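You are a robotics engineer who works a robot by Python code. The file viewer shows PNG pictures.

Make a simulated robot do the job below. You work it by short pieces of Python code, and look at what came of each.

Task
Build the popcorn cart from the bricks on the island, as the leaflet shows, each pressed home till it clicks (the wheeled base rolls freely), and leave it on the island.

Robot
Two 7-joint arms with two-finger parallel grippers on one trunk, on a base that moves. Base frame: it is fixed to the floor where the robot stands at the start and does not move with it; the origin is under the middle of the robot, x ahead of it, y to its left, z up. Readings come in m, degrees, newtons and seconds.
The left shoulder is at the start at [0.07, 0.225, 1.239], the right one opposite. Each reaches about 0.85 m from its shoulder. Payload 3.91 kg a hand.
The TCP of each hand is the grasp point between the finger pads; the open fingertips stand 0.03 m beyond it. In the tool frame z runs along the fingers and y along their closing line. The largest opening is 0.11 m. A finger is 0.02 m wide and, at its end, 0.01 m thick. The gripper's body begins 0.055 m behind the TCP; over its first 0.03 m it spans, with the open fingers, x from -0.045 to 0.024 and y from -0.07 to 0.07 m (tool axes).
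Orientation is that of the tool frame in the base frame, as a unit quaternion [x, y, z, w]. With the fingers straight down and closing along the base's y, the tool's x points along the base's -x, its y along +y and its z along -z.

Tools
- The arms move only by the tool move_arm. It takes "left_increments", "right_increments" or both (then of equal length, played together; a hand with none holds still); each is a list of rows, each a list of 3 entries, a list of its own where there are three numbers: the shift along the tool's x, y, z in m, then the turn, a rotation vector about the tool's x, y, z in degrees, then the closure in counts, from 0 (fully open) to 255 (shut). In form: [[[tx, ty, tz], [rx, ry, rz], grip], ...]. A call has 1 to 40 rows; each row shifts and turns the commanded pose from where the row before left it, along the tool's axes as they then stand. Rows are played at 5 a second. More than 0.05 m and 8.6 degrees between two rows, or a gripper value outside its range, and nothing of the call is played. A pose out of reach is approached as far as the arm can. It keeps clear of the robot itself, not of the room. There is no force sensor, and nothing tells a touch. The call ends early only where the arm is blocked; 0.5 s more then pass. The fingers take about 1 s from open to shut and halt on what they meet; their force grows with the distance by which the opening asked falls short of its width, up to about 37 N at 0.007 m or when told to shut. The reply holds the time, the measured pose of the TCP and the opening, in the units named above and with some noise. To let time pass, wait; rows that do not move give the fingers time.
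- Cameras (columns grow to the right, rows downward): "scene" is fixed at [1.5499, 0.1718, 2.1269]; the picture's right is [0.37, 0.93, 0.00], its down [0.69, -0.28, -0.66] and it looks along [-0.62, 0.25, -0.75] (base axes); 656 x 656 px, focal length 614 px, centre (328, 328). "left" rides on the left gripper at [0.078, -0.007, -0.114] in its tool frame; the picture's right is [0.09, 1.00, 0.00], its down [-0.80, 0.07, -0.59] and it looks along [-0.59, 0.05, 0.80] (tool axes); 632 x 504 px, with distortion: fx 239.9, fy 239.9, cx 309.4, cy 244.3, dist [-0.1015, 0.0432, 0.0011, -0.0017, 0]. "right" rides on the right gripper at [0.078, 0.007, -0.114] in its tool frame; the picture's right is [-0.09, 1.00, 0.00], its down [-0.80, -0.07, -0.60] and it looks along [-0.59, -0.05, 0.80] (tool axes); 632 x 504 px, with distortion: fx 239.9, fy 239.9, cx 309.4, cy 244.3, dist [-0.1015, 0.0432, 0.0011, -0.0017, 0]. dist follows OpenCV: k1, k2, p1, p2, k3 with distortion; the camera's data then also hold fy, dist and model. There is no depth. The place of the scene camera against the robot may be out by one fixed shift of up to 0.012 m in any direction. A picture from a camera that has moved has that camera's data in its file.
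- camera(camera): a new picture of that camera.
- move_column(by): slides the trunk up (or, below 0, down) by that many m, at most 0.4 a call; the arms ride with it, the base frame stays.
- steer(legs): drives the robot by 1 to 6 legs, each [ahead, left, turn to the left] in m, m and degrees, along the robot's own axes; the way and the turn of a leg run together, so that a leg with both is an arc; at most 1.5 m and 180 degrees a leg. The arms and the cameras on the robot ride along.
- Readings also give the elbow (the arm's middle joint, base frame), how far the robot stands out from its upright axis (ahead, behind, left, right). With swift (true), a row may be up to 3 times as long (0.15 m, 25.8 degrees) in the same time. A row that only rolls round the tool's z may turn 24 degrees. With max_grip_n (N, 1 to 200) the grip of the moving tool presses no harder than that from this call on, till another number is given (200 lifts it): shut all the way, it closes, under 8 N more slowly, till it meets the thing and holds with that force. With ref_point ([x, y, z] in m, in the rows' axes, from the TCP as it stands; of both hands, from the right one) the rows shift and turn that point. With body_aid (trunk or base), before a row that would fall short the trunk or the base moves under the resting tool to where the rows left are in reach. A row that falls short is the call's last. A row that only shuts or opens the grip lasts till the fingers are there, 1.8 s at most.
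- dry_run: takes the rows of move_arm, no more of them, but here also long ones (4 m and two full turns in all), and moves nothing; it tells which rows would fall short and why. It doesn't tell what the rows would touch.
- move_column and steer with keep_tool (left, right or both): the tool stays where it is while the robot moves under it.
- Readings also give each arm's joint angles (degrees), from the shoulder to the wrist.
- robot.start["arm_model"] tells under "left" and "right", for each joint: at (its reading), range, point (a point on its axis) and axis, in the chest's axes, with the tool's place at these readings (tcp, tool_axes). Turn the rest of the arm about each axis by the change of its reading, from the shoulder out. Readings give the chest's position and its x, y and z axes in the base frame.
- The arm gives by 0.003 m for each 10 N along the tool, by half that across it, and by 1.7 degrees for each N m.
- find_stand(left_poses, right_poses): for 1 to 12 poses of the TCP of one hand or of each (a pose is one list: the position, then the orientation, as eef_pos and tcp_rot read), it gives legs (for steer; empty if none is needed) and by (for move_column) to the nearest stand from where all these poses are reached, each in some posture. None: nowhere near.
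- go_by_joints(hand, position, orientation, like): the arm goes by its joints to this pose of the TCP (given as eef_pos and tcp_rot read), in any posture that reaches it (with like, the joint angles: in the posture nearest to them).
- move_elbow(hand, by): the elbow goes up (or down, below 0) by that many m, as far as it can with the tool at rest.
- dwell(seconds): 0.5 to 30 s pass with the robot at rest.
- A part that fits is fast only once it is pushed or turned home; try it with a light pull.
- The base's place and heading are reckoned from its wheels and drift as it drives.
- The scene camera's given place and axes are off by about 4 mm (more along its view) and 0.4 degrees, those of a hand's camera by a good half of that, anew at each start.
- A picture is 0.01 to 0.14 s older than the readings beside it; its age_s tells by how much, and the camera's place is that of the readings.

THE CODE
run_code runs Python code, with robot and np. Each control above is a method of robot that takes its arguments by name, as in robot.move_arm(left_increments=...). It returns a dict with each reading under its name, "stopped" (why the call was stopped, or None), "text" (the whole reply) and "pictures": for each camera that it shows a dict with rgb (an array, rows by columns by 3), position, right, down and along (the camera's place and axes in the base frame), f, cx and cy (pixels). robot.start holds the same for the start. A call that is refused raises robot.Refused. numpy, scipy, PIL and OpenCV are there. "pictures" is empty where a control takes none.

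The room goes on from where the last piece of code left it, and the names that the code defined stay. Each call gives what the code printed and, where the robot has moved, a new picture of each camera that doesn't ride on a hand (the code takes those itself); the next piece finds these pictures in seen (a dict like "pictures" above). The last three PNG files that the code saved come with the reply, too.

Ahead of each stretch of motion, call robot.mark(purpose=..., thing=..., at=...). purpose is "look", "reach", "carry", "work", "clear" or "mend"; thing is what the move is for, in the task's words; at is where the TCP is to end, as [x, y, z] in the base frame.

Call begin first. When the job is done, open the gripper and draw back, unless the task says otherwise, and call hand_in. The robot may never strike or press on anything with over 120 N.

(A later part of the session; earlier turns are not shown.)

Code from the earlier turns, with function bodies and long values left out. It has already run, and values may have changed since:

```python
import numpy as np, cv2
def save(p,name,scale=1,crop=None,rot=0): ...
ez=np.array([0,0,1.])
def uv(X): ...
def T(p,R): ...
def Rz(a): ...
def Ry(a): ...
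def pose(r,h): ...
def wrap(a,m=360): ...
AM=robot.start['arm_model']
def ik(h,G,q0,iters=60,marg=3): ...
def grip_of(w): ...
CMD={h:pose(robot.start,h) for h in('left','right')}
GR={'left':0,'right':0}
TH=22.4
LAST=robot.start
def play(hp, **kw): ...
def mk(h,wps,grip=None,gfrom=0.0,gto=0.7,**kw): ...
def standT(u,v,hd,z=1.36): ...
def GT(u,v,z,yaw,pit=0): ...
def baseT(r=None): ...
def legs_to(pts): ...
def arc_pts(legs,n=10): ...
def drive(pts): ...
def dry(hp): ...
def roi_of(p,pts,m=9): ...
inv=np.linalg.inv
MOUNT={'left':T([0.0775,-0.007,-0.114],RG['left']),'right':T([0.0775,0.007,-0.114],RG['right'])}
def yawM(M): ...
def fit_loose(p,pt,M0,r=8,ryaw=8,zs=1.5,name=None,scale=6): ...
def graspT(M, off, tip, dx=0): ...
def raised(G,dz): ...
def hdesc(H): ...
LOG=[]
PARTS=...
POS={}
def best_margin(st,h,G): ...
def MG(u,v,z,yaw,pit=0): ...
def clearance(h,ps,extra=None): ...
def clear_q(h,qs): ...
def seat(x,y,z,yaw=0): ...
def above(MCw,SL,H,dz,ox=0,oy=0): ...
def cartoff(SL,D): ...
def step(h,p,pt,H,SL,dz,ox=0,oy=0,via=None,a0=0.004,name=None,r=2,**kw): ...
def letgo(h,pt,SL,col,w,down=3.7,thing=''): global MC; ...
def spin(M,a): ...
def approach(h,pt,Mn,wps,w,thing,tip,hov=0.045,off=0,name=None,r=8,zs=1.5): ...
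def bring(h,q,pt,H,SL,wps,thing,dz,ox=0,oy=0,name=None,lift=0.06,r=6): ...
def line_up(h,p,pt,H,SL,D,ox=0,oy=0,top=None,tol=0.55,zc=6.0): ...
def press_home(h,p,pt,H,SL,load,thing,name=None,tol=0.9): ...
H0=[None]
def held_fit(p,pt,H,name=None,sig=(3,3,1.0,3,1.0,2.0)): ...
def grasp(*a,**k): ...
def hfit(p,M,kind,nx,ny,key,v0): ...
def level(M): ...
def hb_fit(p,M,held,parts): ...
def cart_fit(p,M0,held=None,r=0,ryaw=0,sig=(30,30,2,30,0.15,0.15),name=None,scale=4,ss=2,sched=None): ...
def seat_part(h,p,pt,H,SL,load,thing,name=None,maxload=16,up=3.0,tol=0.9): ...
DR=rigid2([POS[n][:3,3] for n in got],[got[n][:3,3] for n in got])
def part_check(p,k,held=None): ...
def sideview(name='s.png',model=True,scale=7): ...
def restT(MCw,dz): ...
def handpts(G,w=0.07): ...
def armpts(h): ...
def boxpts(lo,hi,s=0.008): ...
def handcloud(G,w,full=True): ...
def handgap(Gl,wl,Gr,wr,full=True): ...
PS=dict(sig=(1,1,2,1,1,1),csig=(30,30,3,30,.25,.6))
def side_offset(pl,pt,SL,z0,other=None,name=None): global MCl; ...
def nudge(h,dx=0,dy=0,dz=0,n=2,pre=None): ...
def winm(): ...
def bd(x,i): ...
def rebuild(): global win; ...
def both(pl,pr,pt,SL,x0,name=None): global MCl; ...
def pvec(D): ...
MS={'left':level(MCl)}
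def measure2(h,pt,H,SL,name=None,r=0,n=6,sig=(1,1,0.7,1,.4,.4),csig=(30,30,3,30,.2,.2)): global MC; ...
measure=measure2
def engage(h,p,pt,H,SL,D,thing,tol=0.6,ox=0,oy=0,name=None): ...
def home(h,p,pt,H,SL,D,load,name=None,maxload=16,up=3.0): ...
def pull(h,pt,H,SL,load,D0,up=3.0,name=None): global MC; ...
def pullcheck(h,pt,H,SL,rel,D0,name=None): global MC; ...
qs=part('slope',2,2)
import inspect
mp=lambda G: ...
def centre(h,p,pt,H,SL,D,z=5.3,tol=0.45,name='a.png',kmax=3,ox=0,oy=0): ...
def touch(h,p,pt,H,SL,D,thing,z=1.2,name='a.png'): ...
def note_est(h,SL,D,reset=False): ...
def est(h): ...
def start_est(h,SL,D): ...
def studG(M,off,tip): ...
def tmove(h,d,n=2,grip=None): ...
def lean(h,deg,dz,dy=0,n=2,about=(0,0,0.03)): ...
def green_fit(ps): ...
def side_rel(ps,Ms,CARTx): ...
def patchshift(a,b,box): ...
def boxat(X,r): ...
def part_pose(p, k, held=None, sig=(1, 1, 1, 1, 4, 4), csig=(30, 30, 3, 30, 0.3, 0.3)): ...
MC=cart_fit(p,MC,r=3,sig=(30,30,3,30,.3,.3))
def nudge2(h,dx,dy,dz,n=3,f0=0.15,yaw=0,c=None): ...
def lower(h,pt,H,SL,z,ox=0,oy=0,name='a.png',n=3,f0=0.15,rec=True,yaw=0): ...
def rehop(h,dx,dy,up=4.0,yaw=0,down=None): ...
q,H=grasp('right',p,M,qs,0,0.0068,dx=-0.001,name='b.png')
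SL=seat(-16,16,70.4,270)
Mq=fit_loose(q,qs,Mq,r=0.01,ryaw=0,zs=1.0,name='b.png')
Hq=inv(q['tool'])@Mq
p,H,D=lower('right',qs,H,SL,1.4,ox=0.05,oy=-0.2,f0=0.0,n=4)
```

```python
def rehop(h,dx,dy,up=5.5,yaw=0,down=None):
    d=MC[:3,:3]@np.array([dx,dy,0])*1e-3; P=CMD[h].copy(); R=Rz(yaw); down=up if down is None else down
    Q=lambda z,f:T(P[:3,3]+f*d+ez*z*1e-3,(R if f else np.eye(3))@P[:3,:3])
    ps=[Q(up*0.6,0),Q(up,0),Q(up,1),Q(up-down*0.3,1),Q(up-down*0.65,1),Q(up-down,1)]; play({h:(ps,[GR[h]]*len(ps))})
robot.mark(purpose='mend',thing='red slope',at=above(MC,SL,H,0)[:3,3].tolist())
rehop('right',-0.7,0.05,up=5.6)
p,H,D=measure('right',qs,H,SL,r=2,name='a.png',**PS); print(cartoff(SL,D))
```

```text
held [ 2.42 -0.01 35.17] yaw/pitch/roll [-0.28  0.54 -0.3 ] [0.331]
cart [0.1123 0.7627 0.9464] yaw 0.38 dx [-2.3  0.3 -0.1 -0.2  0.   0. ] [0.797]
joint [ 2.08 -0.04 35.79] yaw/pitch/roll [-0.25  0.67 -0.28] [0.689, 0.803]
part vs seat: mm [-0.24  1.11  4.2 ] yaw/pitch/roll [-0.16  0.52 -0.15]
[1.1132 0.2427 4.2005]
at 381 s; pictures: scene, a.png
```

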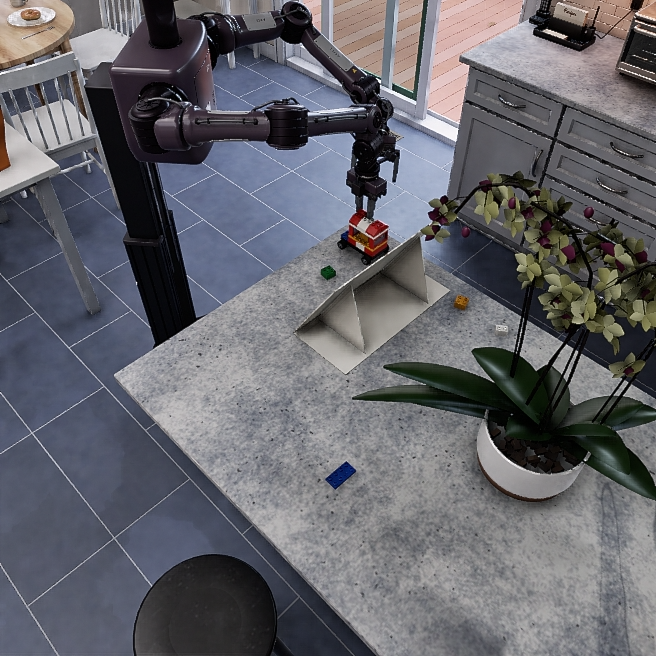

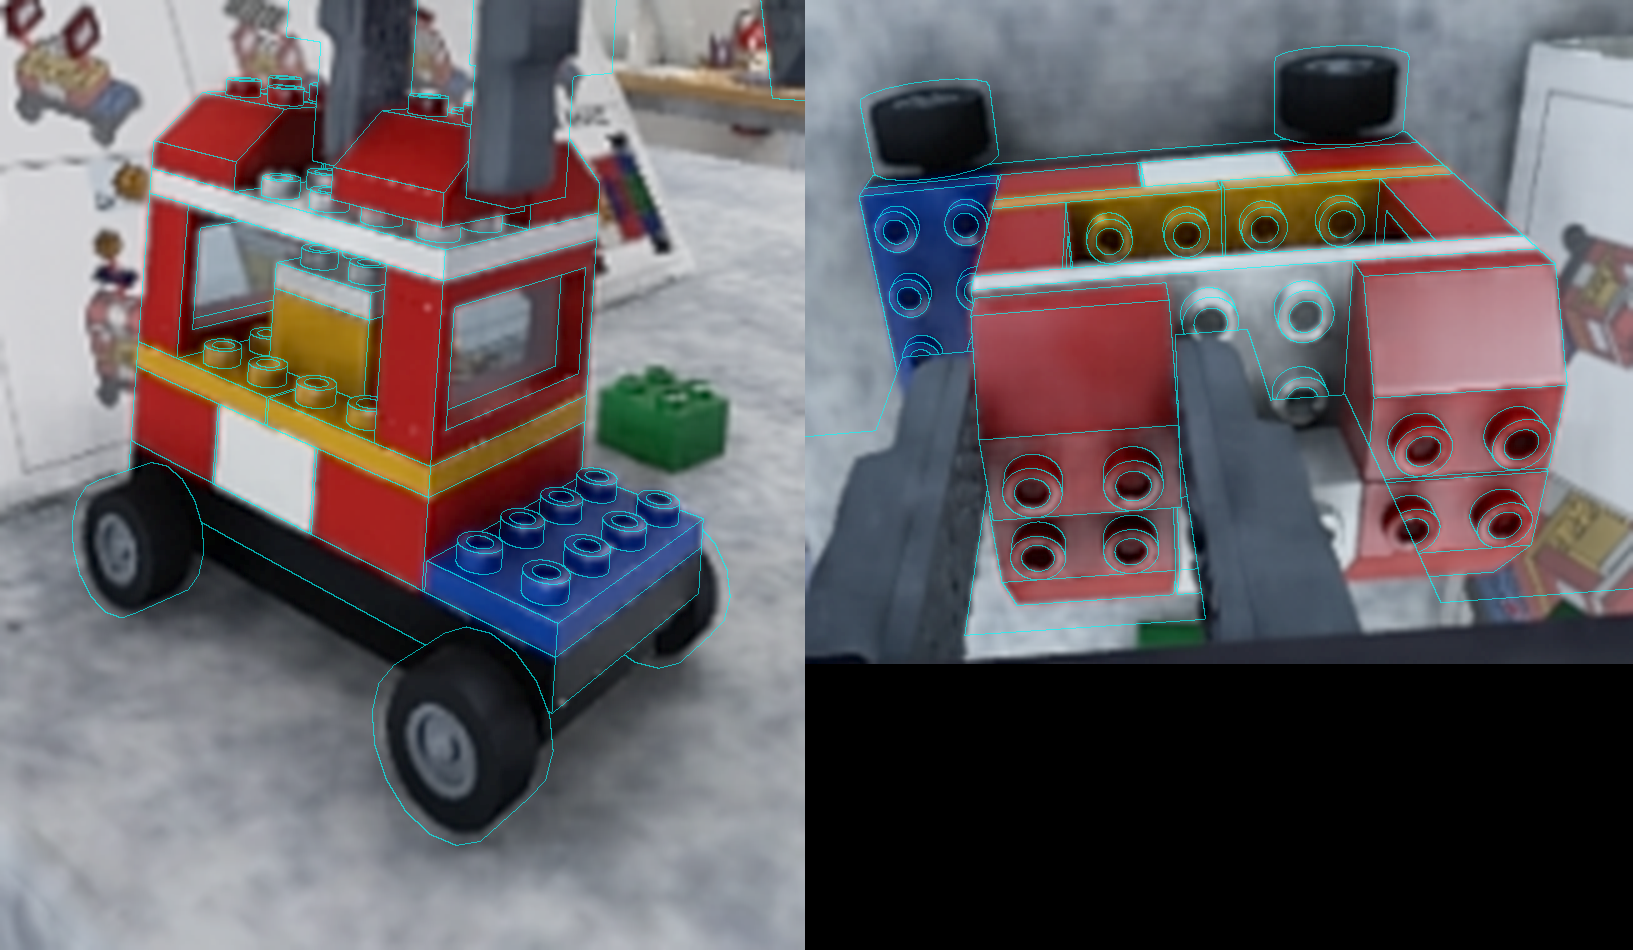

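```python
def bx(ps,X,r): return [int(v) for v in roi_of(ps,np.array([X]),r)]
ps0=LOG[-3]['ps']; Ms=MS['left']
Bx={'green':bx(ps0,(DR@POS['green'])[:3,3]+[0,0,0.01],14),'wall':bx(ps0,(Ms@[0.016,0.032,0.02,1])[:3],16),'roofcorner':bx(ps0,(Ms@[-0.032,0.032,0.06,1])[:3],9),'finger':bx(ps0,(Ms@[-0.038,0.016,0.112,1])[:3],11)}
for k in range(-3,0):
    g=patchshift(ps0,LOG[k]['ps'],Bx['green']); print(k,np.round(cartoff(SL,LOG[k]['D']),2),{n:(patchshift(ps0,LOG[k]['ps'],b)-g).round(2).tolist() for n,b in Bx.items() if n!='green'},g)
for n,X in (('wall',[0.016,0.032,0.02,1]),('finger',[-0.038,0.016,0.112,1])):
    X0=(Ms@X)[:3]; f=lambda X:np.array(roi_of(ps0,np.array([X]),0))[:2]
    print(n,[np.round(f(X0+Ms[:3,i]*1e-3)-f(X0),2) for i in range(3)])
```

```text
-3 [-0.7   1.08  5.89] {'wall': [-0.07, 0.04], 'roofcorner': [-0.03, 0.0], 'finger': [-0.22, -0.01]} [0.05 0.02]
-2 [ 1.08 -0.27  3.93] {'wall': [-0.05, -0.05], 'roofcorner': [0.01, -0.1], 'finger': [0.16, -0.28]} [ 0.06 -0.07]
-1 [1.11 0.24 4.2 ] {'wall': [-0.33, -0.51], 'roofcorner': [-0.26, -0.55], 'finger': [0.03, -0.5]} [ 0.22 -0.19]
wall [array([0.61, 0.27]), array([ 0.61, -0.2 ]), array([-0.06,  0.86])]
finger [array([0.78, 0.1 ]), array([ 0.5 , -0.01]), array([-0.06,  0.93])]
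at 381 s; pictures: none, as the robot has not moved
```

```python
P=CMD['right'].copy(); play({'right':([raised(P,0.002),raised(P,0.004),raised(P,0.0048)],[GR['right']]*3)})
p,H,D=measure('right',qs,H,SL,r=2,name='a.png',**PS); print(cartoff(SL,D)); start_est('right',SL,D)
k=-1; g=patchshift(ps0,LOG[k]['ps'],Bx['green']); print({n:(patchshift(ps0,LOG[k]['ps'],b)-g).round(2).tolist() for n,b in Bx.items() if n!='green'},g)
```

```text
held [ 1.97 -0.12 35.84] yaw/pitch/roll [-0.47  0.6  -0.56] [0.502]
cart [0.1139 0.7606 0.9474] yaw 0.39 dx [ 1.6 -2.1  1.  -0.  -0.  -0.1] [0.801]
joint [ 1.77 -0.01 36.08] yaw/pitch/roll [ 0.    0.46 -0.15] [0.677, 0.801]
part vs seat: mm [0.56 0.9  5.12] yaw/pitch/roll [0.06 0.26 0.03]
[ 0.8972 -0.5592  5.1158]
{'wall': [0.11, -0.05], 'roofcorner': [0.09, -0.13], 'finger': [0.14, -0.06]} [ 0.16 -0.08]
at 382 s; pictures: scene, a.png
```

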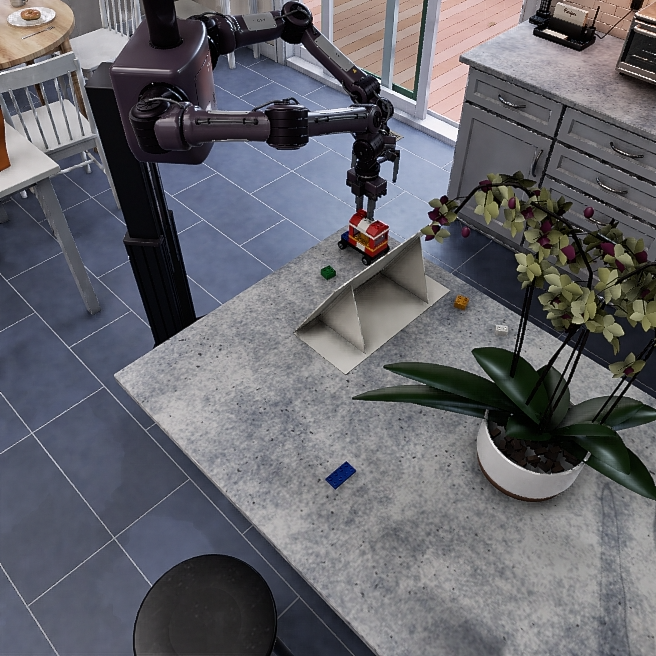

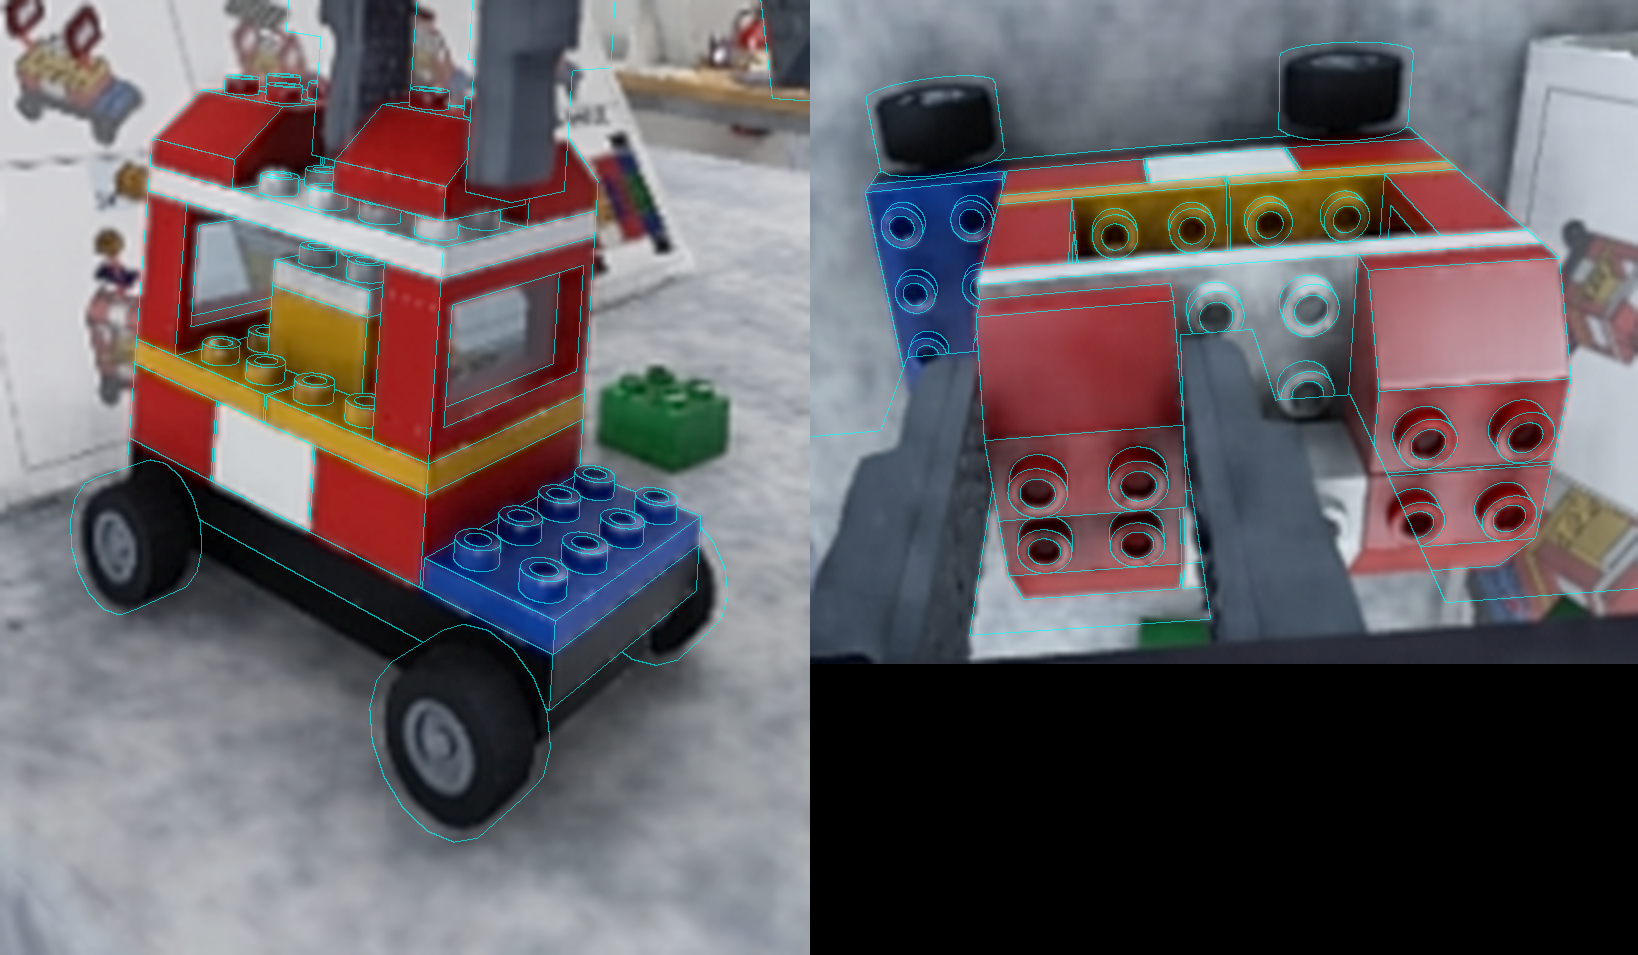

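```python
robot.mark(purpose='work',thing='red slope',at=above(MC,SL,H,0)[:3,3].tolist())
nudge2('right',-0.9,0.35,-3.8,n=5,f0=-0.2)
p,H,D=measure('right',qs,H,SL,r=2,name='a.png',**PS); print(cartoff(SL,D))
```

```text
held [ 2.47  0.14 35.26] yaw/pitch/roll [-0.04  0.94  0.18] [0.317]
cart [0.1133 0.7624 0.948 ] yaw 0.59 dx [-0.6  1.8  0.6  0.2  0.1  0. ] [0.797]
joint [ 2.06 -0.11 35.81] yaw/pitch/roll [-0.24  0.56 -0.34] [0.676, 0.8]
part vs seat: mm [ 0.02 -0.07  3.36] yaw/pitch/roll [-0.27  0.4  -0.19]
[-0.0658 -0.0209  3.3594]
at 383 s; pictures: scene, a.png
```

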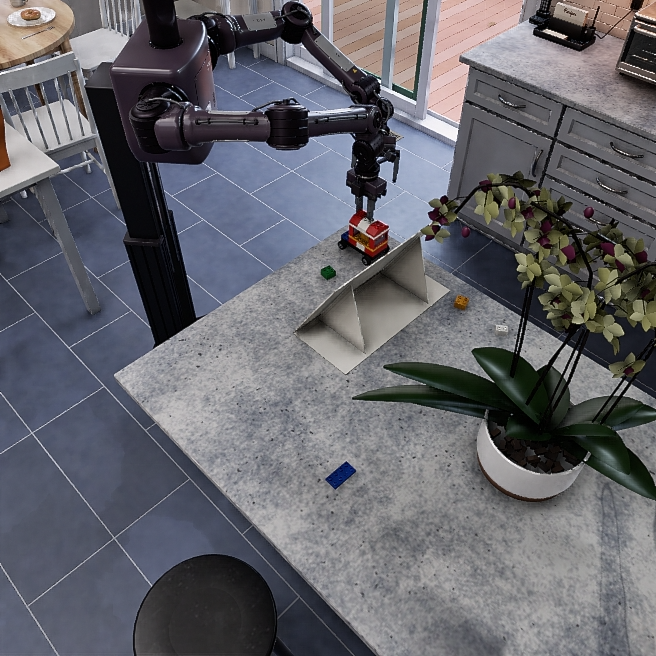

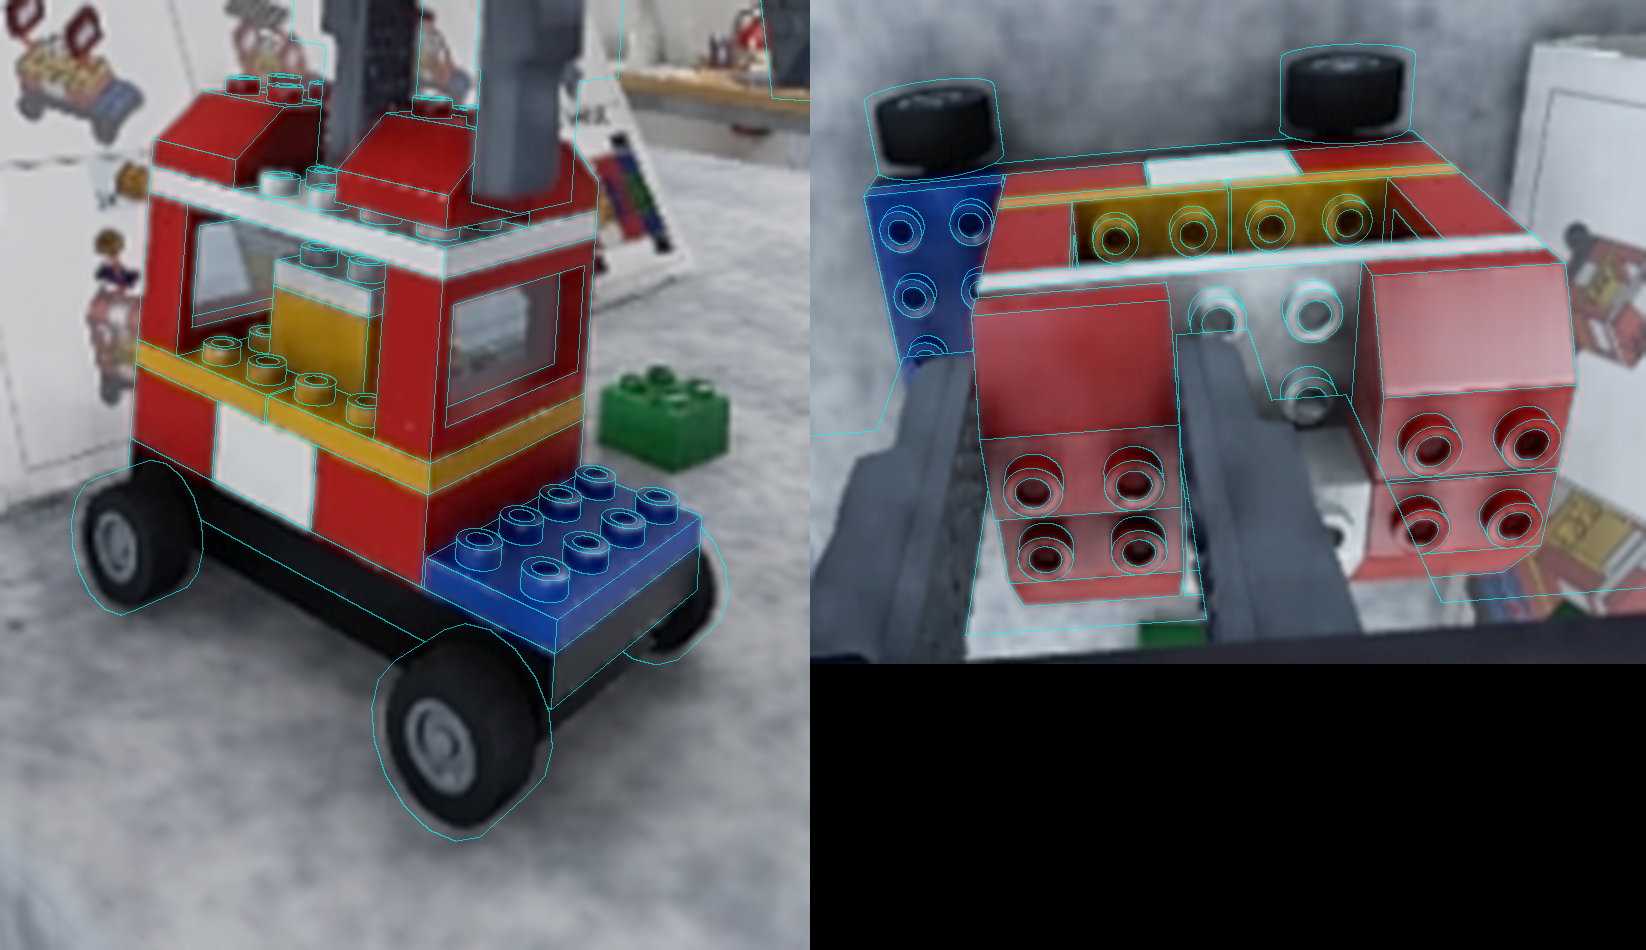

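```python
ok,p,H,D,load=home('right',p,qs,H,SL,D,9,name='a.png',maxload=13,up=3.5)
print(ok,load,cartoff(SL,D)); save(p,'b.png',7,(260,130,440,280))
k=-1; g=patchshift(ps0,LOG[k]['ps'],Bx['green']); print({n:(patchshift(ps0,LOG[k]['ps'],b)-g).round(2).tolist() for n,b in Bx.items() if n!='green'},g)
```

```text
right at [0.097  0.7755 1.0541] err mm [1.3 1.5 8.1] rot err [-0.15 -0.   -0.38] open 0.0305 q [95.2, 4.8, -116.3, 65.7, -68.2, 14.8, -77.4] t 384.2
held [ 1.82  0.12 35.77] yaw/pitch/roll [ 0.09 -0.19  0.15] [0.49]
cart [0.1132 0.7615 0.9479] yaw 0.46 dx [-0.1 -0.8 -0.2 -0.2 -0.1 -0. ] [0.795]
joint [ 1.54  0.16 36.53] yaw/pitch/roll [0.21 0.47 0.39] [0.695, 0.804]
part vs seat: mm [ 0.58  0.22 -0.78] yaw/pitch/roll [0.23 0.45 0.61]
load 9 DROP 4.14
right at [0.0976 0.7757 1.0579] err mm [ 1.8  1.9 -0.6] rot err [-0.18  0.16 -0.38] open 0.0305 q [95.9, 5.4, -115.8, 67.0, -68.7, 14.7, -76.9] t 385.3
held [ 1.86  0.15 35.66] yaw/pitch/roll [ 0.07 -0.13  0.19] [0.491]
cart [0.1134 0.7617 0.9515] yaw 0.53 dx [ 0.1  0.1 -0.2 -0.  -0.1  0.3] [0.787]
joint [ 1.51  0.18 36.59] yaw/pitch/roll [0.2  0.52 0.51] [0.683, 0.798]
part vs seat: mm [ 0.61  0.24 -0.83] yaw/pitch/roll [0.23 0.51 0.73]
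HOLDS
True 9 [ 0.2353 -0.6072 -0.8265]
{'wall': [-0.61, 3.04], 'roofcorner': [-0.65, 3.59], 'finger': [-0.77, -0.81]} [ 0.1  -0.27]
at 385 s; pictures: scene, a.png, b.png
```

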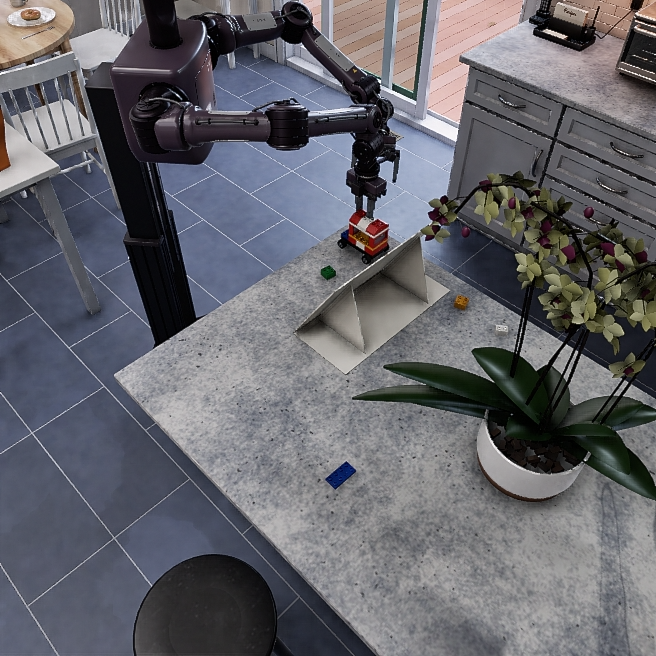

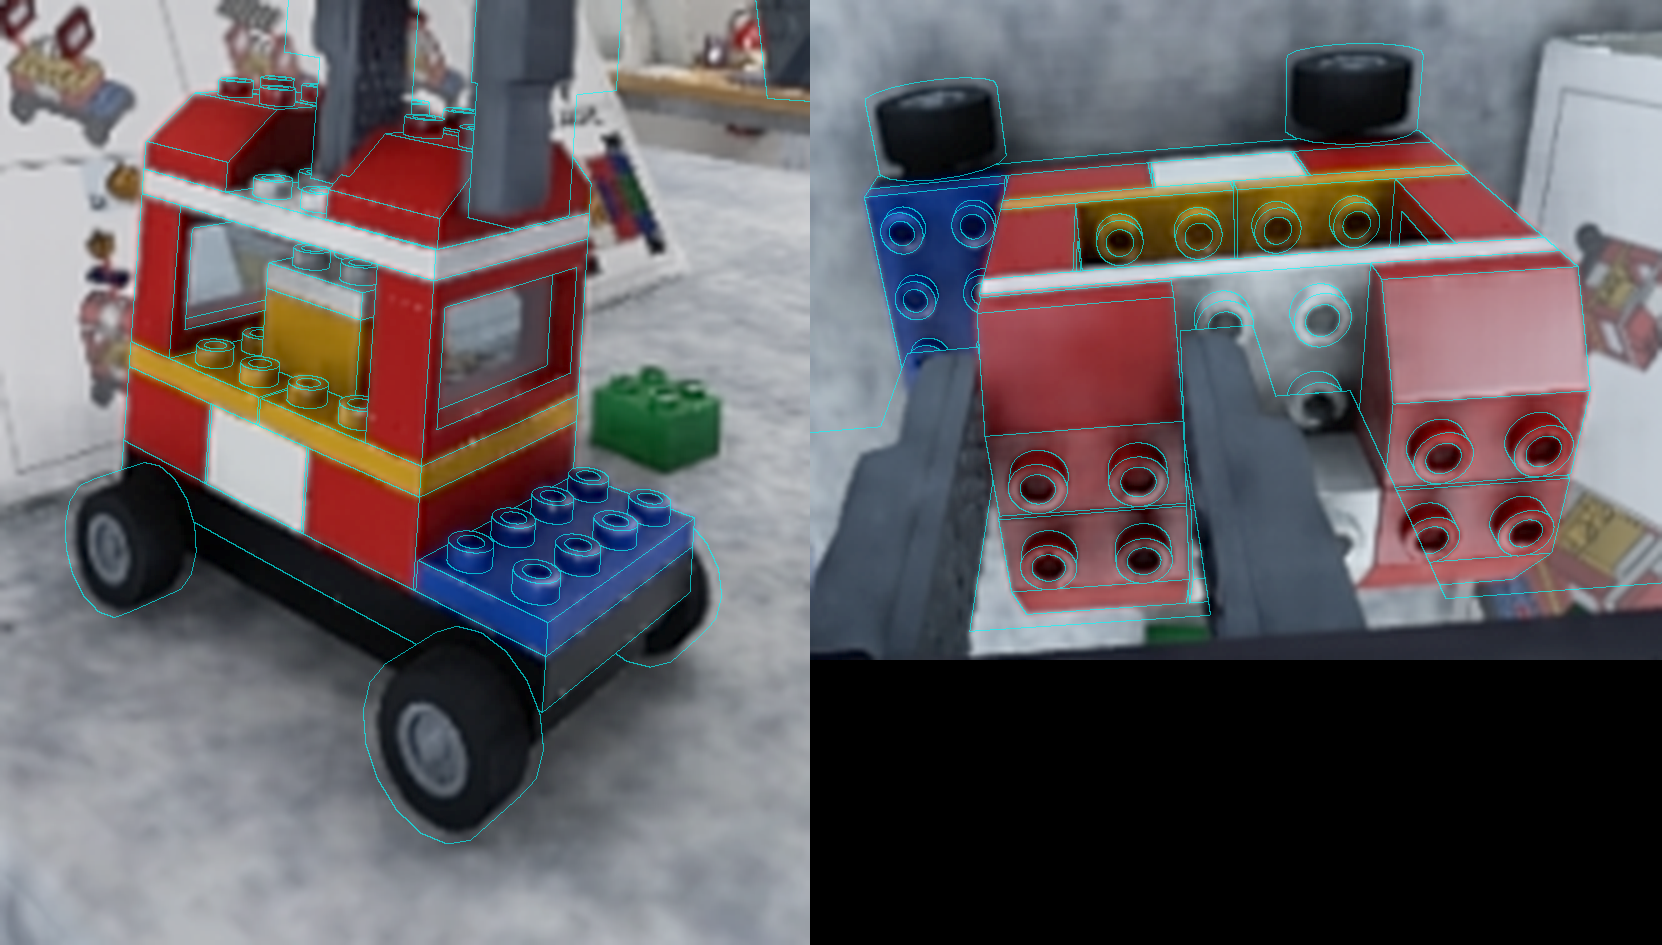

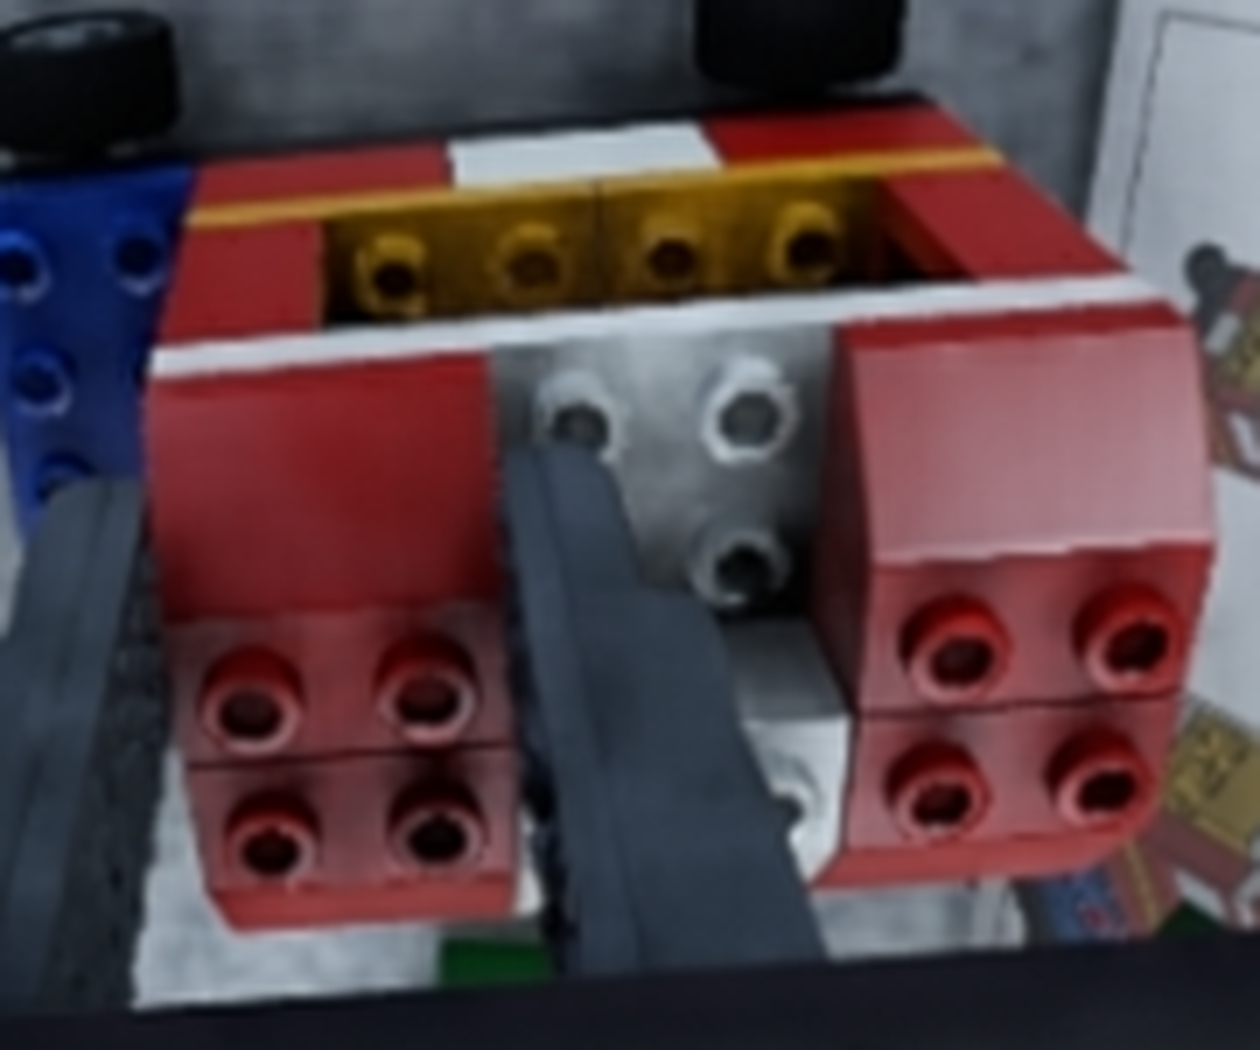

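```python
p=letgo('right',qs,SL,'red',0.042,down=3.2,thing='red slope')
for k in (-2,-1): part_pose(p,k)
print(MOUNT)
for h in ('left','right'):
    pp=robot.camera(camera=h); pc=pp['pictures'][h]
    Tt=pose(pp[h+'_eef_pos'],pp[h+'_tcp_rot']) if (h+'_eef_pos') in pp else None
    print(h,[k for k in pp.keys()][:40] if Tt is None else '')
print(LAST['text'])
```

```text
cart [0.1123 0.7628 0.9465] yaw 0.64 dx [-1.   1.2 -0.2  0.1  0.1  0. ] [0.8]
part -2 red xyz [ 0.53 -0.03 -0.19] angles [-0.23 -0.74 -1.48] sg [0.07 0.1  0.14 0.15 0.26 0.27] [0.814]
part -1 red xyz [ 0.56 -0.16 -0.77] angles [0.29 0.01 0.4 ] sg [0.07 0.09 0.14 0.16 0.29 0.33] [0.816]
{'left': array([[ 0.0881, -0.8012, -0.5919,  0.0786],
       [ 0.9961,  0.0704,  0.0529, -0.0058],
       [-0.0007, -0.5943,  0.8043, -0.1187],
       [ 0.    ,  0.    ,  0.    ,  1.    ]]), 'right': array([[-0.0876, -0.8013, -0.5919,  0.0763],
       [ 0.9962, -0.0708, -0.0516,  0.0082],
       [-0.0006, -0.5941,  0.8044, -0.114 ],
       [ 0.    ,  0.    ,  0.    ,  1.    ]])}
left ['stopped', 'text', 'taken', 'pictures']
right ['stopped', 'text', 'taken', 'pictures']
clock: 386.8
left_eef_pos: [0.1707, 0.862, 1.0858]
left_tcp_rot: [0.215, 0.84, -0.123, 0.482]
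left_opening: 0.1098
left_joint angles: [87.3, 41.9, -118.8, 74.8, -11.8, 50.1, 58.6]
left_elbow: [-0.2211, 0.7549, 1.3716]
right_eef_pos: [0.283, 0.7819, 1.0544]
right_tcp_rot: [0.553, 0.833, 0.0, 0.002]
right_opening: 0.0413
right_joint angles: [95.6, 5.1, -116.0, 66.5, -68.5, 14.7, -77.0]
right_elbow: [0.3828, 0.5226, 1.4161]
right joints allow a turn about the tool's z of: [260.0, -110.0]
trunk travel left (down, up): [-0.892, 0.048]
robot x, y, heading: [0.0064, 0.3016, 63.2]
stands out: [0.648, 0.265, 0.491, 0.311]
chest position: [0.0084, 0.3063, 1.3954]
chest axes: [[0.4546, 0.8907, -0.0052], [-0.8907, 0.4546, -0.0012], [0.0013, 0.0052, 1.0]]
at 387 s; pictures: scene
```

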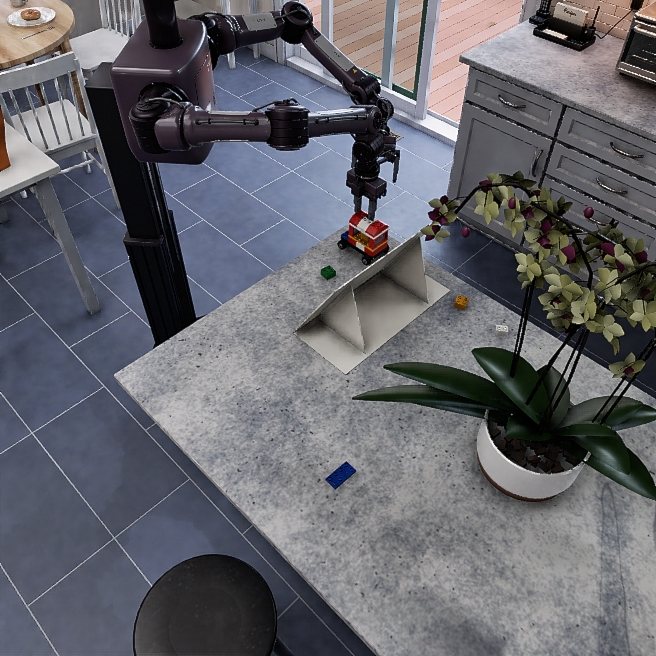

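```python
MCm=inv(DR)@level(MC); print(np.round(uv(MCm[:3,3]),4),yawM(MCm)-TH)
for n in ('blB','wsB','o22B','green'): print(n,np.round(uv(POS[n][:3,3]),3),round(wrap(yawM(POS[n])-TH),1),PARTS[n] if n in PARTS else None)
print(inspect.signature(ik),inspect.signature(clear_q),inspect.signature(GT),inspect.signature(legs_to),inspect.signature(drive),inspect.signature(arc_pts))
print({h:AM[h]['range'] if 'range' in AM[h] else list(AM[h].keys()) for h in AM})
G=graspT(POS['blB'],90,0.002)
for st in [(-0.17,-0.02,80),(-0.17,-0.06,85),(-0.14,-0.07,85),(-0.12,-0.09,90),(-0.14,-0.07,75),(-0.12,-0.09,70),(-0.19,0.0,90),(-0.16,-0.04,95)]:
    for z in (1.395,):
        S=standT(*st,z); m,qq=best_margin(S,'right',G); print(st,z,'panel',round(np.hypot(st[0]-0.065,st[1]-0.196),3),np.round((inv(S)@G)[:3,3],3),round(m,1),None if qq is None else np.round(qq))
```

```text
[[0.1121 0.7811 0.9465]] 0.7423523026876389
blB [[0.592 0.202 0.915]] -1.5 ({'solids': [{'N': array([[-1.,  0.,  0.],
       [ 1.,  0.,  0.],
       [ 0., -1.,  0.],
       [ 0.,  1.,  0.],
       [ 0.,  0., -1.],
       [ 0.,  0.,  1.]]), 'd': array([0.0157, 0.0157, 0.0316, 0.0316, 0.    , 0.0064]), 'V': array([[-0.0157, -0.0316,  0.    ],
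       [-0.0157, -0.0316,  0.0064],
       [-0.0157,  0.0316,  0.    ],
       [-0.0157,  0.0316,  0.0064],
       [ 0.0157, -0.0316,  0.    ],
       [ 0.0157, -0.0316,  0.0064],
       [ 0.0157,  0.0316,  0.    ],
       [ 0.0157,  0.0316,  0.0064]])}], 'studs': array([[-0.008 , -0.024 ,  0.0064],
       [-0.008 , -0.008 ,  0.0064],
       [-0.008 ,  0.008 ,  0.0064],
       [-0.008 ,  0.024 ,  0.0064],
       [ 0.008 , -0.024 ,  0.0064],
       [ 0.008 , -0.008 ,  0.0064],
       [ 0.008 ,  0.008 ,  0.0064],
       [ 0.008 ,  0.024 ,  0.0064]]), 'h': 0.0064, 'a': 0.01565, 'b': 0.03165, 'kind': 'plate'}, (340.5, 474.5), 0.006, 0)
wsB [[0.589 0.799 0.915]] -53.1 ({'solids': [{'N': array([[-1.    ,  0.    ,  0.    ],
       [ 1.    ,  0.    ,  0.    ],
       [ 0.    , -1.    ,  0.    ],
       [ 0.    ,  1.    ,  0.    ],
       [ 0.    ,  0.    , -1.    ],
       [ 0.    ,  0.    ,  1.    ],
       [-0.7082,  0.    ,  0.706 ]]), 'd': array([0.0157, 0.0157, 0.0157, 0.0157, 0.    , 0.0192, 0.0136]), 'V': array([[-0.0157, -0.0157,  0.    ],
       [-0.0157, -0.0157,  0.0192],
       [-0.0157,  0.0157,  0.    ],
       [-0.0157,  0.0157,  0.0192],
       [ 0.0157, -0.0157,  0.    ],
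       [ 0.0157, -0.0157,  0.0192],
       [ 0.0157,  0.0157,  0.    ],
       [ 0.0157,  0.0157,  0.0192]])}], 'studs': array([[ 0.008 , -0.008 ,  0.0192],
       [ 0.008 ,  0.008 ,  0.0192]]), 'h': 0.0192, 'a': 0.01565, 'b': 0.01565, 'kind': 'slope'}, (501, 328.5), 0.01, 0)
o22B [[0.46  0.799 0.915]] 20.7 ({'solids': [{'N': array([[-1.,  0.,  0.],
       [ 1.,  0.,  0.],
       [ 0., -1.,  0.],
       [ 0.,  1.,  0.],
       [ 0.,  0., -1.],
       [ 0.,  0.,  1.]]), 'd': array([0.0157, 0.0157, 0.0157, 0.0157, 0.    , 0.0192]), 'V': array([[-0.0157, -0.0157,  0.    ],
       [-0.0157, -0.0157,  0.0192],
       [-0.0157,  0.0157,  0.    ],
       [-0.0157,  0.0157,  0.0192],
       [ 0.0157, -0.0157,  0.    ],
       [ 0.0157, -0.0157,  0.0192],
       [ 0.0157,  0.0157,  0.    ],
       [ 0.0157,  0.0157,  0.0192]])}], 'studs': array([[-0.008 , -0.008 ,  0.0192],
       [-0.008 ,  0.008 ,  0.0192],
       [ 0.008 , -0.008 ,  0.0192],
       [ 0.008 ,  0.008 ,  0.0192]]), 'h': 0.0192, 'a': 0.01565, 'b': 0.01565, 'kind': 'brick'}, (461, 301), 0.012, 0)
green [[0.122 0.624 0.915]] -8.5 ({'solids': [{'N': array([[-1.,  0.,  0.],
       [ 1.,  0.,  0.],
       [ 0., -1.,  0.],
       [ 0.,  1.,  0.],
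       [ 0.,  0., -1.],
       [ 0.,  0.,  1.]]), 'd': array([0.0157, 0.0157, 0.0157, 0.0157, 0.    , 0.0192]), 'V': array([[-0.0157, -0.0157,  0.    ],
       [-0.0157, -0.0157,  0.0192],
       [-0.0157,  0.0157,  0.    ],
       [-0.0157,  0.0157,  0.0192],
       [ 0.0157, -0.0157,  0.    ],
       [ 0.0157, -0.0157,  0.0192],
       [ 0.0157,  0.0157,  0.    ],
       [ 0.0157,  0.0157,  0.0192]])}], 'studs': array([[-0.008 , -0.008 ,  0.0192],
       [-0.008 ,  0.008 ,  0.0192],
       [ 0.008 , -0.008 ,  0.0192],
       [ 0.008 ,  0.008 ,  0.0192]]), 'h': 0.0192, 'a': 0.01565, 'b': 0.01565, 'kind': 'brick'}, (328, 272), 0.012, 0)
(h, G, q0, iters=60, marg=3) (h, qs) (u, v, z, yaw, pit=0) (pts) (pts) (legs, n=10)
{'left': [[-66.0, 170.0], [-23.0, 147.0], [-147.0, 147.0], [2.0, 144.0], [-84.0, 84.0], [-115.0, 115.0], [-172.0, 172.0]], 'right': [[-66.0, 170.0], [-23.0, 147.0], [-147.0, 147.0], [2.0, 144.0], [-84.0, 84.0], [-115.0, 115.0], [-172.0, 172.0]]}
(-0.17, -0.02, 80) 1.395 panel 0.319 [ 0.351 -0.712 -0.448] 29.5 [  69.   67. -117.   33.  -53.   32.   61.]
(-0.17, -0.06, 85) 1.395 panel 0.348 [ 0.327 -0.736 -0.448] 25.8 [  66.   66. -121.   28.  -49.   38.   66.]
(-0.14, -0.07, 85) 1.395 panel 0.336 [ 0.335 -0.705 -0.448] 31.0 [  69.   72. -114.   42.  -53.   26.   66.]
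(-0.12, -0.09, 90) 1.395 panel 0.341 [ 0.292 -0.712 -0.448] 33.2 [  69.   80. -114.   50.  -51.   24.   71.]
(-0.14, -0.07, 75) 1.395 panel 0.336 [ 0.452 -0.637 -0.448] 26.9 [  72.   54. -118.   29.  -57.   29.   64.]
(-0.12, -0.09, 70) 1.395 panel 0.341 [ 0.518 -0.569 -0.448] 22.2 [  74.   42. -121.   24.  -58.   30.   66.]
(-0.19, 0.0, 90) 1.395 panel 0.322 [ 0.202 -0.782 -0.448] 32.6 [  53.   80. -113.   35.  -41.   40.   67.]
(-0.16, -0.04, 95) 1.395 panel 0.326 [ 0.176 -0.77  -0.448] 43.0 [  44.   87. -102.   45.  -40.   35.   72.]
at 387 s; pictures: none, as the robot has not moved
```

```python
def tiltG(G,deg,about=0.03):
    # lean the hand toward its camera side, about the fingertips
    A=T([0,0,about],np.eye(3)); return G@A@T([0,0,0],Ry(-deg))@inv(A)
g0=graspT(POS['green'],0,0.008); g1=tiltG(g0,12); print(np.round((inv(g0)@g1)@[0,0,-0.1,1],4))
SLW=seat(16,16,70.4,270); SLB=seat(16,0,89.6,-90); SLO=seat(16,0,96.0,0); SLG=seat(-48,0,6.4,0)
TK=[('wsB pick','left',studG(POS['wsB'],-90,0.0192)),('wsB put','left',studG(MCm@SLW,-90,0.0192)),('wsB up','left',studG(MCm@SLW,-90,0.07)),
    ('blB put','right',graspT(MCm@SLB,90,0.002)),('o pick 200','left',graspT(POS['o22B'],180,0.008)),('o pick 290','left',graspT(POS['o22B'],270,0.008)),('o pick 110','left',graspT(POS['o22B'],90,0.008)),('o put180','left',graspT(MCm@SLO,180,0.008)),('o put90','left',graspT(MCm@SLO,90,0.008)),('o put270','left',graspT(MCm@SLO,270,0.008)),
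    ('g pick','right',g1),('g put','right',tiltG(graspT(MCm@SLG,0,0.008),12)),('g up','right',tiltG(graspT(MCm@SLG,0,0.13),12))]
for st in [(0.15,1.23,-90),(0.20,1.22,-90),(0.10,1.22,-80),(0.18,1.22,-80),(0.25,1.22,-90),(0.1,1.22,-70)]:
    S=standT(*st,1.395); print(st)
    for n,h,G in TK:
        m,qq=best_margin(S,h,G); print('   ',n,np.round((inv(S)@G)[:2,3],2),round(m,1),None if qq is None else np.round(qq))
```

```text
[ 0.027  -0.     -0.0972  1.    ]
(0.15, 1.23, -90)
    wsB pick [0.44 0.44] 26.4 [  88.   67. -121.   84.  -57.    2.   55.]
    wsB put [ 0.44 -0.02] 25.3 [ 106.    3. -122.   92.  -59.   15.   90.]
    wsB up [ 0.44 -0.02] 23.7 [ 113.    4. -120.   95.  -60.   20.   91.]
    blB put [ 0.45 -0.02] 24.3 [ 106.   10. -122.   95.  -60.   13.   84.]
    o pick 200 [0.43 0.31] 25.6 [  87.   56. -121.   97.  -56.   -5.   60.]
    o pick 290 [0.43 0.31] 26.4 [  85.   57. -119.   96.  -58.   -6.  149.]
    o pick 110 [0.43 0.31] 26.8 [  86.   56. -120.   96.  -57.   -6.  -30.]
    o put180 [ 0.45 -0.02] 24.9 [ 108.    2. -122.   91.  -58.   18.   89.]
    o put90 [ 0.45 -0.02] 24.4 [ 107.    3. -121.   91.  -60.   17.   -1.]
    o put270 [ 0.45 -0.02] 13.3 [ 117.   -4. -134.   94.  -43.   25. -172.]
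    g pick [ 0.6  -0.03] 23.5 [  78.    0. -116.   38.  -54.   20.   54.]
    g put [ 0.45 -0.09] 29.1 [  89.   32. -118.   97.  -51.    1.   64.]
    g up [ 0.45 -0.09] 26.1 [ 111.   33. -121.  108.  -55.   14.   74.]
(0.2, 1.22, -90)
    wsB pick [0.43 0.39] 26.0 [  87.   66. -120.   92.  -58.   -2.   63.]
    wsB put [ 0.43 -0.07] 18.4 [ 102.   -5. -117.   85.  -63.   15.   91.]
    wsB up [ 0.43 -0.07] 19.0 [ 109.   -3. -114.   88.  -65.   20.   92.]
    blB put [ 0.44 -0.07] 23.2 [ 106.   19. -122.  103.  -61.   10.   81.]
    o pick 200 [0.42 0.26] 26.3 [  86.   51. -121.  100.  -57.   -8.   68.]
    o pick 290 [0.42 0.26] 25.1 [  84.   52. -117.  100.  -59.   -9.  157.]
    o pick 110 [0.42 0.26] 26.1 [  85.   51. -119.  100.  -58.   -8.  -22.]
    o put180 [ 0.44 -0.07] 18.3 [ 105.   -5. -118.   84.  -62.   17.   91.]
    o put90 [ 0.44 -0.07] 18.8 [ 103.   -4. -116.   84.  -64.   16.   -1.]
    o put270 [ 0.44 -0.07] 13.6 [ 113.   -9. -128.   87.  -49.   25. -171.]
    g pick [ 0.59 -0.08] 30.6 [  80.   11. -115.   50.  -53.   16.   54.]
    g put [ 0.44 -0.14] 29.2 [  89.   41. -118.  101.  -52.    0.   58.]
    g up [ 0.44 -0.14] 25.3 [ 111.   43. -122.  112.  -58.   13.   67.]
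(0.1, 1.22, -80)
    wsB pick [0.51 0.41] 25.6 [  87.   52. -121.   71.  -57.    9.   49.]
    wsB put [ 0.43 -0.05] 21.6 [ 106.   -1. -121.   90.  -58.   15.   83.]
    wsB up [ 0.43 -0.05] 23.2 [ 112.    0. -118.   93.  -61.   21.   84.]
    blB put [ 0.44 -0.05] 23.8 [ 107.   14. -123.  101.  -59.   11.   94.]
    o pick 200 [0.48 0.28] 25.1 [  87.   46. -122.   87.  -56.   -0.   53.]
    o pick 290 [0.48 0.28] 26.5 [  87.   46. -121.   87.  -57.   -1.  142.]
    o pick 110 [0.48 0.28] 25.6 [  87.   46. -121.   87.  -57.   -0.  -37.]
    o put180 [ 0.44 -0.05] 21.2 [ 105.   -0. -117.   89.  -63.   15.   80.]
    o put90 [ 0.44 -0.05] 21.6 [ 107.   -1. -120.   89.  -59.   17.   -8.]
    o put270 [ 0.44 -0.05] 22.1 [ 106.   -1. -119.   89.  -61.   17.  171.]
    g pick [ 0.59 -0.09] 31.1 [  81.   14. -116.   56.  -51.   13.   67.]
    g put [ 0.43 -0.12] 29.6 [  89.   39. -117.  105.  -51.   -5.   72.]
    g up [ 0.43 -0.12] 25.8 [ 112.   41. -121.  116.  -56.    9.   83.]
(0.18, 1.22, -80)
    wsB pick [0.49 0.33] 25.6 [  87.   50. -120.   82.  -58.    3.   60.]
    wsB put [ 0.42 -0.13] 10.9 [  95.  -12. -110.   75.  -71.   10.   79.]
    wsB up [ 0.42 -0.13] 11.4 [ 105.  -12. -110.   79.  -70.   18.   82.]
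    blB put [ 0.42 -0.13] 21.6 [ 107.   30. -123.  110.  -62.    6.   86.]
    o pick 200 [0.46 0.2 ] 24.9 [  88.   37. -122.   91.  -57.   -3.   65.]
    o pick 290 [0.46 0.2 ] 24.7 [  88.   37. -122.   91.  -56.   -2.  155.]
    o pick 110 [0.46 0.2 ] 26.4 [  86.   38. -120.   91.  -58.   -3.  -26.]
    o put180 [ 0.42 -0.13] 10.5 [  98.  -12. -110.   74.  -71.   13.   78.]
    o put90 [ 0.42 -0.13] 10.8 [  96.  -12. -108.   74.  -73.   11.  -13.]
    o put270 [ 0.42 -0.13] 10.3 [  98.  -13. -111.   74.  -70.   14.  169.]
    g pick [ 0.57 -0.17] 32.0 [  82.   27. -115.   65.  -50.   11.   61.]
    g put [ 0.41 -0.2 ] 29.3 [  84.   55. -113.  109.  -55.   -6.   60.]
    g up [ 0.41 -0.2 ] 21.6 [ 115.   56. -125.  120.  -60.    9.   71.]
(0.25, 1.22, -90)
    wsB pick [0.43 0.34] 25.2 [  87.   62. -119.   96.  -59.   -5.   71.]
    wsB put [ 0.43 -0.12] 11.1 [  95.  -12. -110.   72.  -71.   11.   86.]
    wsB up [ 0.43 -0.12] 11.5 [ 104.  -12. -110.   76.  -70.   19.   89.]
    blB put [ 0.44 -0.12] 21.0 [ 109.   27. -126.  107.  -60.    9.   76.]
    o pick 200 [0.42 0.21] 24.6 [  84.   44. -117.  100.  -59.  -10.   75.]
    o pick 290 [0.42 0.21] 25.7 [  85.   44. -119.  100.  -58.   -9.  166.]
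    o pick 110 [0.42 0.21] 25.4 [  85.   44. -119.  100.  -59.   -9.  -14.]
    o put180 [ 0.44 -0.12] 10.9 [  97.  -12. -110.   72.  -71.   14.   85.]
    o put90 [ 0.44 -0.12] 10.5 [  99.  -13. -112.   72.  -70.   15.   -3.]
    o put270 [ 0.44 -0.12] 7.3 [  93.  -11. -105.   70.  -77.    8.  172.]
    g pick [ 0.59 -0.13] 31.1 [  81.   18. -116.   54.  -52.   17.   51.]
    g put [ 0.44 -0.19] 28.6 [  90.   49. -118.  102.  -53.    2.   51.]
    g up [ 0.44 -0.19] 22.7 [ 113.   51. -124.  112.  -60.   14.   60.]
(0.1, 1.22, -70)
    wsB pick [0.57 0.32] 24.9 [  85.   34. -120.   59.  -59.   13.   46.]
    wsB put [ 0.41 -0.12] 12.0 [  95.  -11. -109.   76.  -71.   10.   69.]
    wsB up [ 0.41 -0.12] 12.5 [ 105.  -11. -109.   80.  -70.   18.   72.]
    blB put [ 0.42 -0.12] 22.1 [ 108.   29. -125.  110.  -61.    7.   97.]
    o pick 200 [0.52 0.19] 25.7 [  87.   29. -121.   77.  -57.    4.   51.]
    o pick 290 [0.52 0.19] 26.4 [  86.   29. -121.   77.  -58.    4.  140.]
    o pick 110 [0.52 0.19] 24.5 [  84.   30. -117.   76.  -60.    2.  -41.]
    o put180 [ 0.42 -0.12] 11.4 [  98.  -12. -109.   75.  -71.   13.   68.]
    o put90 [ 0.42 -0.12] 10.9 [  96.  -11. -108.   75.  -73.   11.  -23.]
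    o put270 [ 0.42 -0.12] 11.0 [  99.  -12. -111.   76.  -70.   14.  159.]
    g pick [ 0.56 -0.19] 33.4 [  81.   32. -114.   71.  -50.    6.   70.]
    g put [ 0.4  -0.19] 30.0 [  83.   56. -112.  113.  -54.  -10.   71.]
    g up [ 0.4  -0.19] 20.1 [ 110.   59. -118.  124.  -63.    4.   83.]
at 387 s; pictures: none, as the robot has not moved
```

```python
def RGp(x,y,z,yaw,pit=0):
    Bm_=baseT(); u,v,_=np.ravel(uv((inv(DR)@Bm_@np.array([x,y,0,1]))[:3])); hd=yawM(inv(DR)@Bm_)-TH; return MG(u,v,z,hd+yaw,pit)
print(np.round(baseT(),3)); Gr=RGp(0.33,-0.58,1.07,3.5); Gl=RGp(0.34,0.30,1.17,290); print(mp(Gr),mp(Gl))
wr=[raised(CMD['right'],0.065),MG(0.115,0.62,1.115,215),MG(0.13,0.42,1.105,140),MG(0.21,0.29,1.085,85),Gr]
wl=[raised(CMD['left'],0.0)@T([0,0,-0.06],np.eye(3)),Gl]
hp={'right':mk('right',wr,grip=grip_of(0.05),gfrom=0.3,blend=0.04),'left':mk('left',wl,grip=grip_of(0.03),gfrom=0.2,blend=0.04)}
print({h:(len(v[0]),clearance(h,v[0])) for h,v in hp.items()}); print(dry(hp))
n=min(len(hp['left'][0]),len(hp['right'][0])); print([handgap(hp['left'][0][i],0.1,hp['right'][0][i],0.05) for i in range(0,n,2)])
print([np.round((inv(CMD['right'])@k)[:3,3]*1e3,1) for k in hp['right'][0][:4]])
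```

```text
[[ 0.451 -0.893  0.     0.006]
 [ 0.893  0.451  0.     0.302]
 [ 0.     0.     1.     0.   ]
 [ 0.     0.     0.     1.   ]]
(array([0.2873, 0.2333, 1.07  ]), np.float64(1.07), np.float64(44.4)) (array([-0.2813,  0.9049,  1.17  ]), np.float64(1.17), np.float64(-29.1))
{'right': (33, (np.float64(0.141), np.float64(0.055), np.float64(0.012), array([ 82.,  96., -94.,  90., -78.,   1.,  80.]))), 'left': (12, (np.float64(0.354), np.float64(0.211), np.float64(0.0), array([ 145.,   74., -141.,  134.,  -83.,   11.,   75.])))}
right hand would fall short: row 22, 23, 24, 25, 26 (row 22: joint 3, 5 at its end (1 is at the shoulder); short by 0.023 m and 8.0 degrees; another posture of the arm reaches the last pose; with body_aid the robot looks for a place from which the rows are in reach)
[np.float64(0.061), np.float64(0.114), np.float64(0.18), np.float64(0.262), np.float64(0.319), np.float64(0.364)]
[array([ -0. ,   0. , -11.8]), array([ -0.5,   0.1, -34.7]), array([ -8.7,   0.9, -56.1]), array([-28.2,   2.8, -64.2])]
at 387 s; pictures: scene
```

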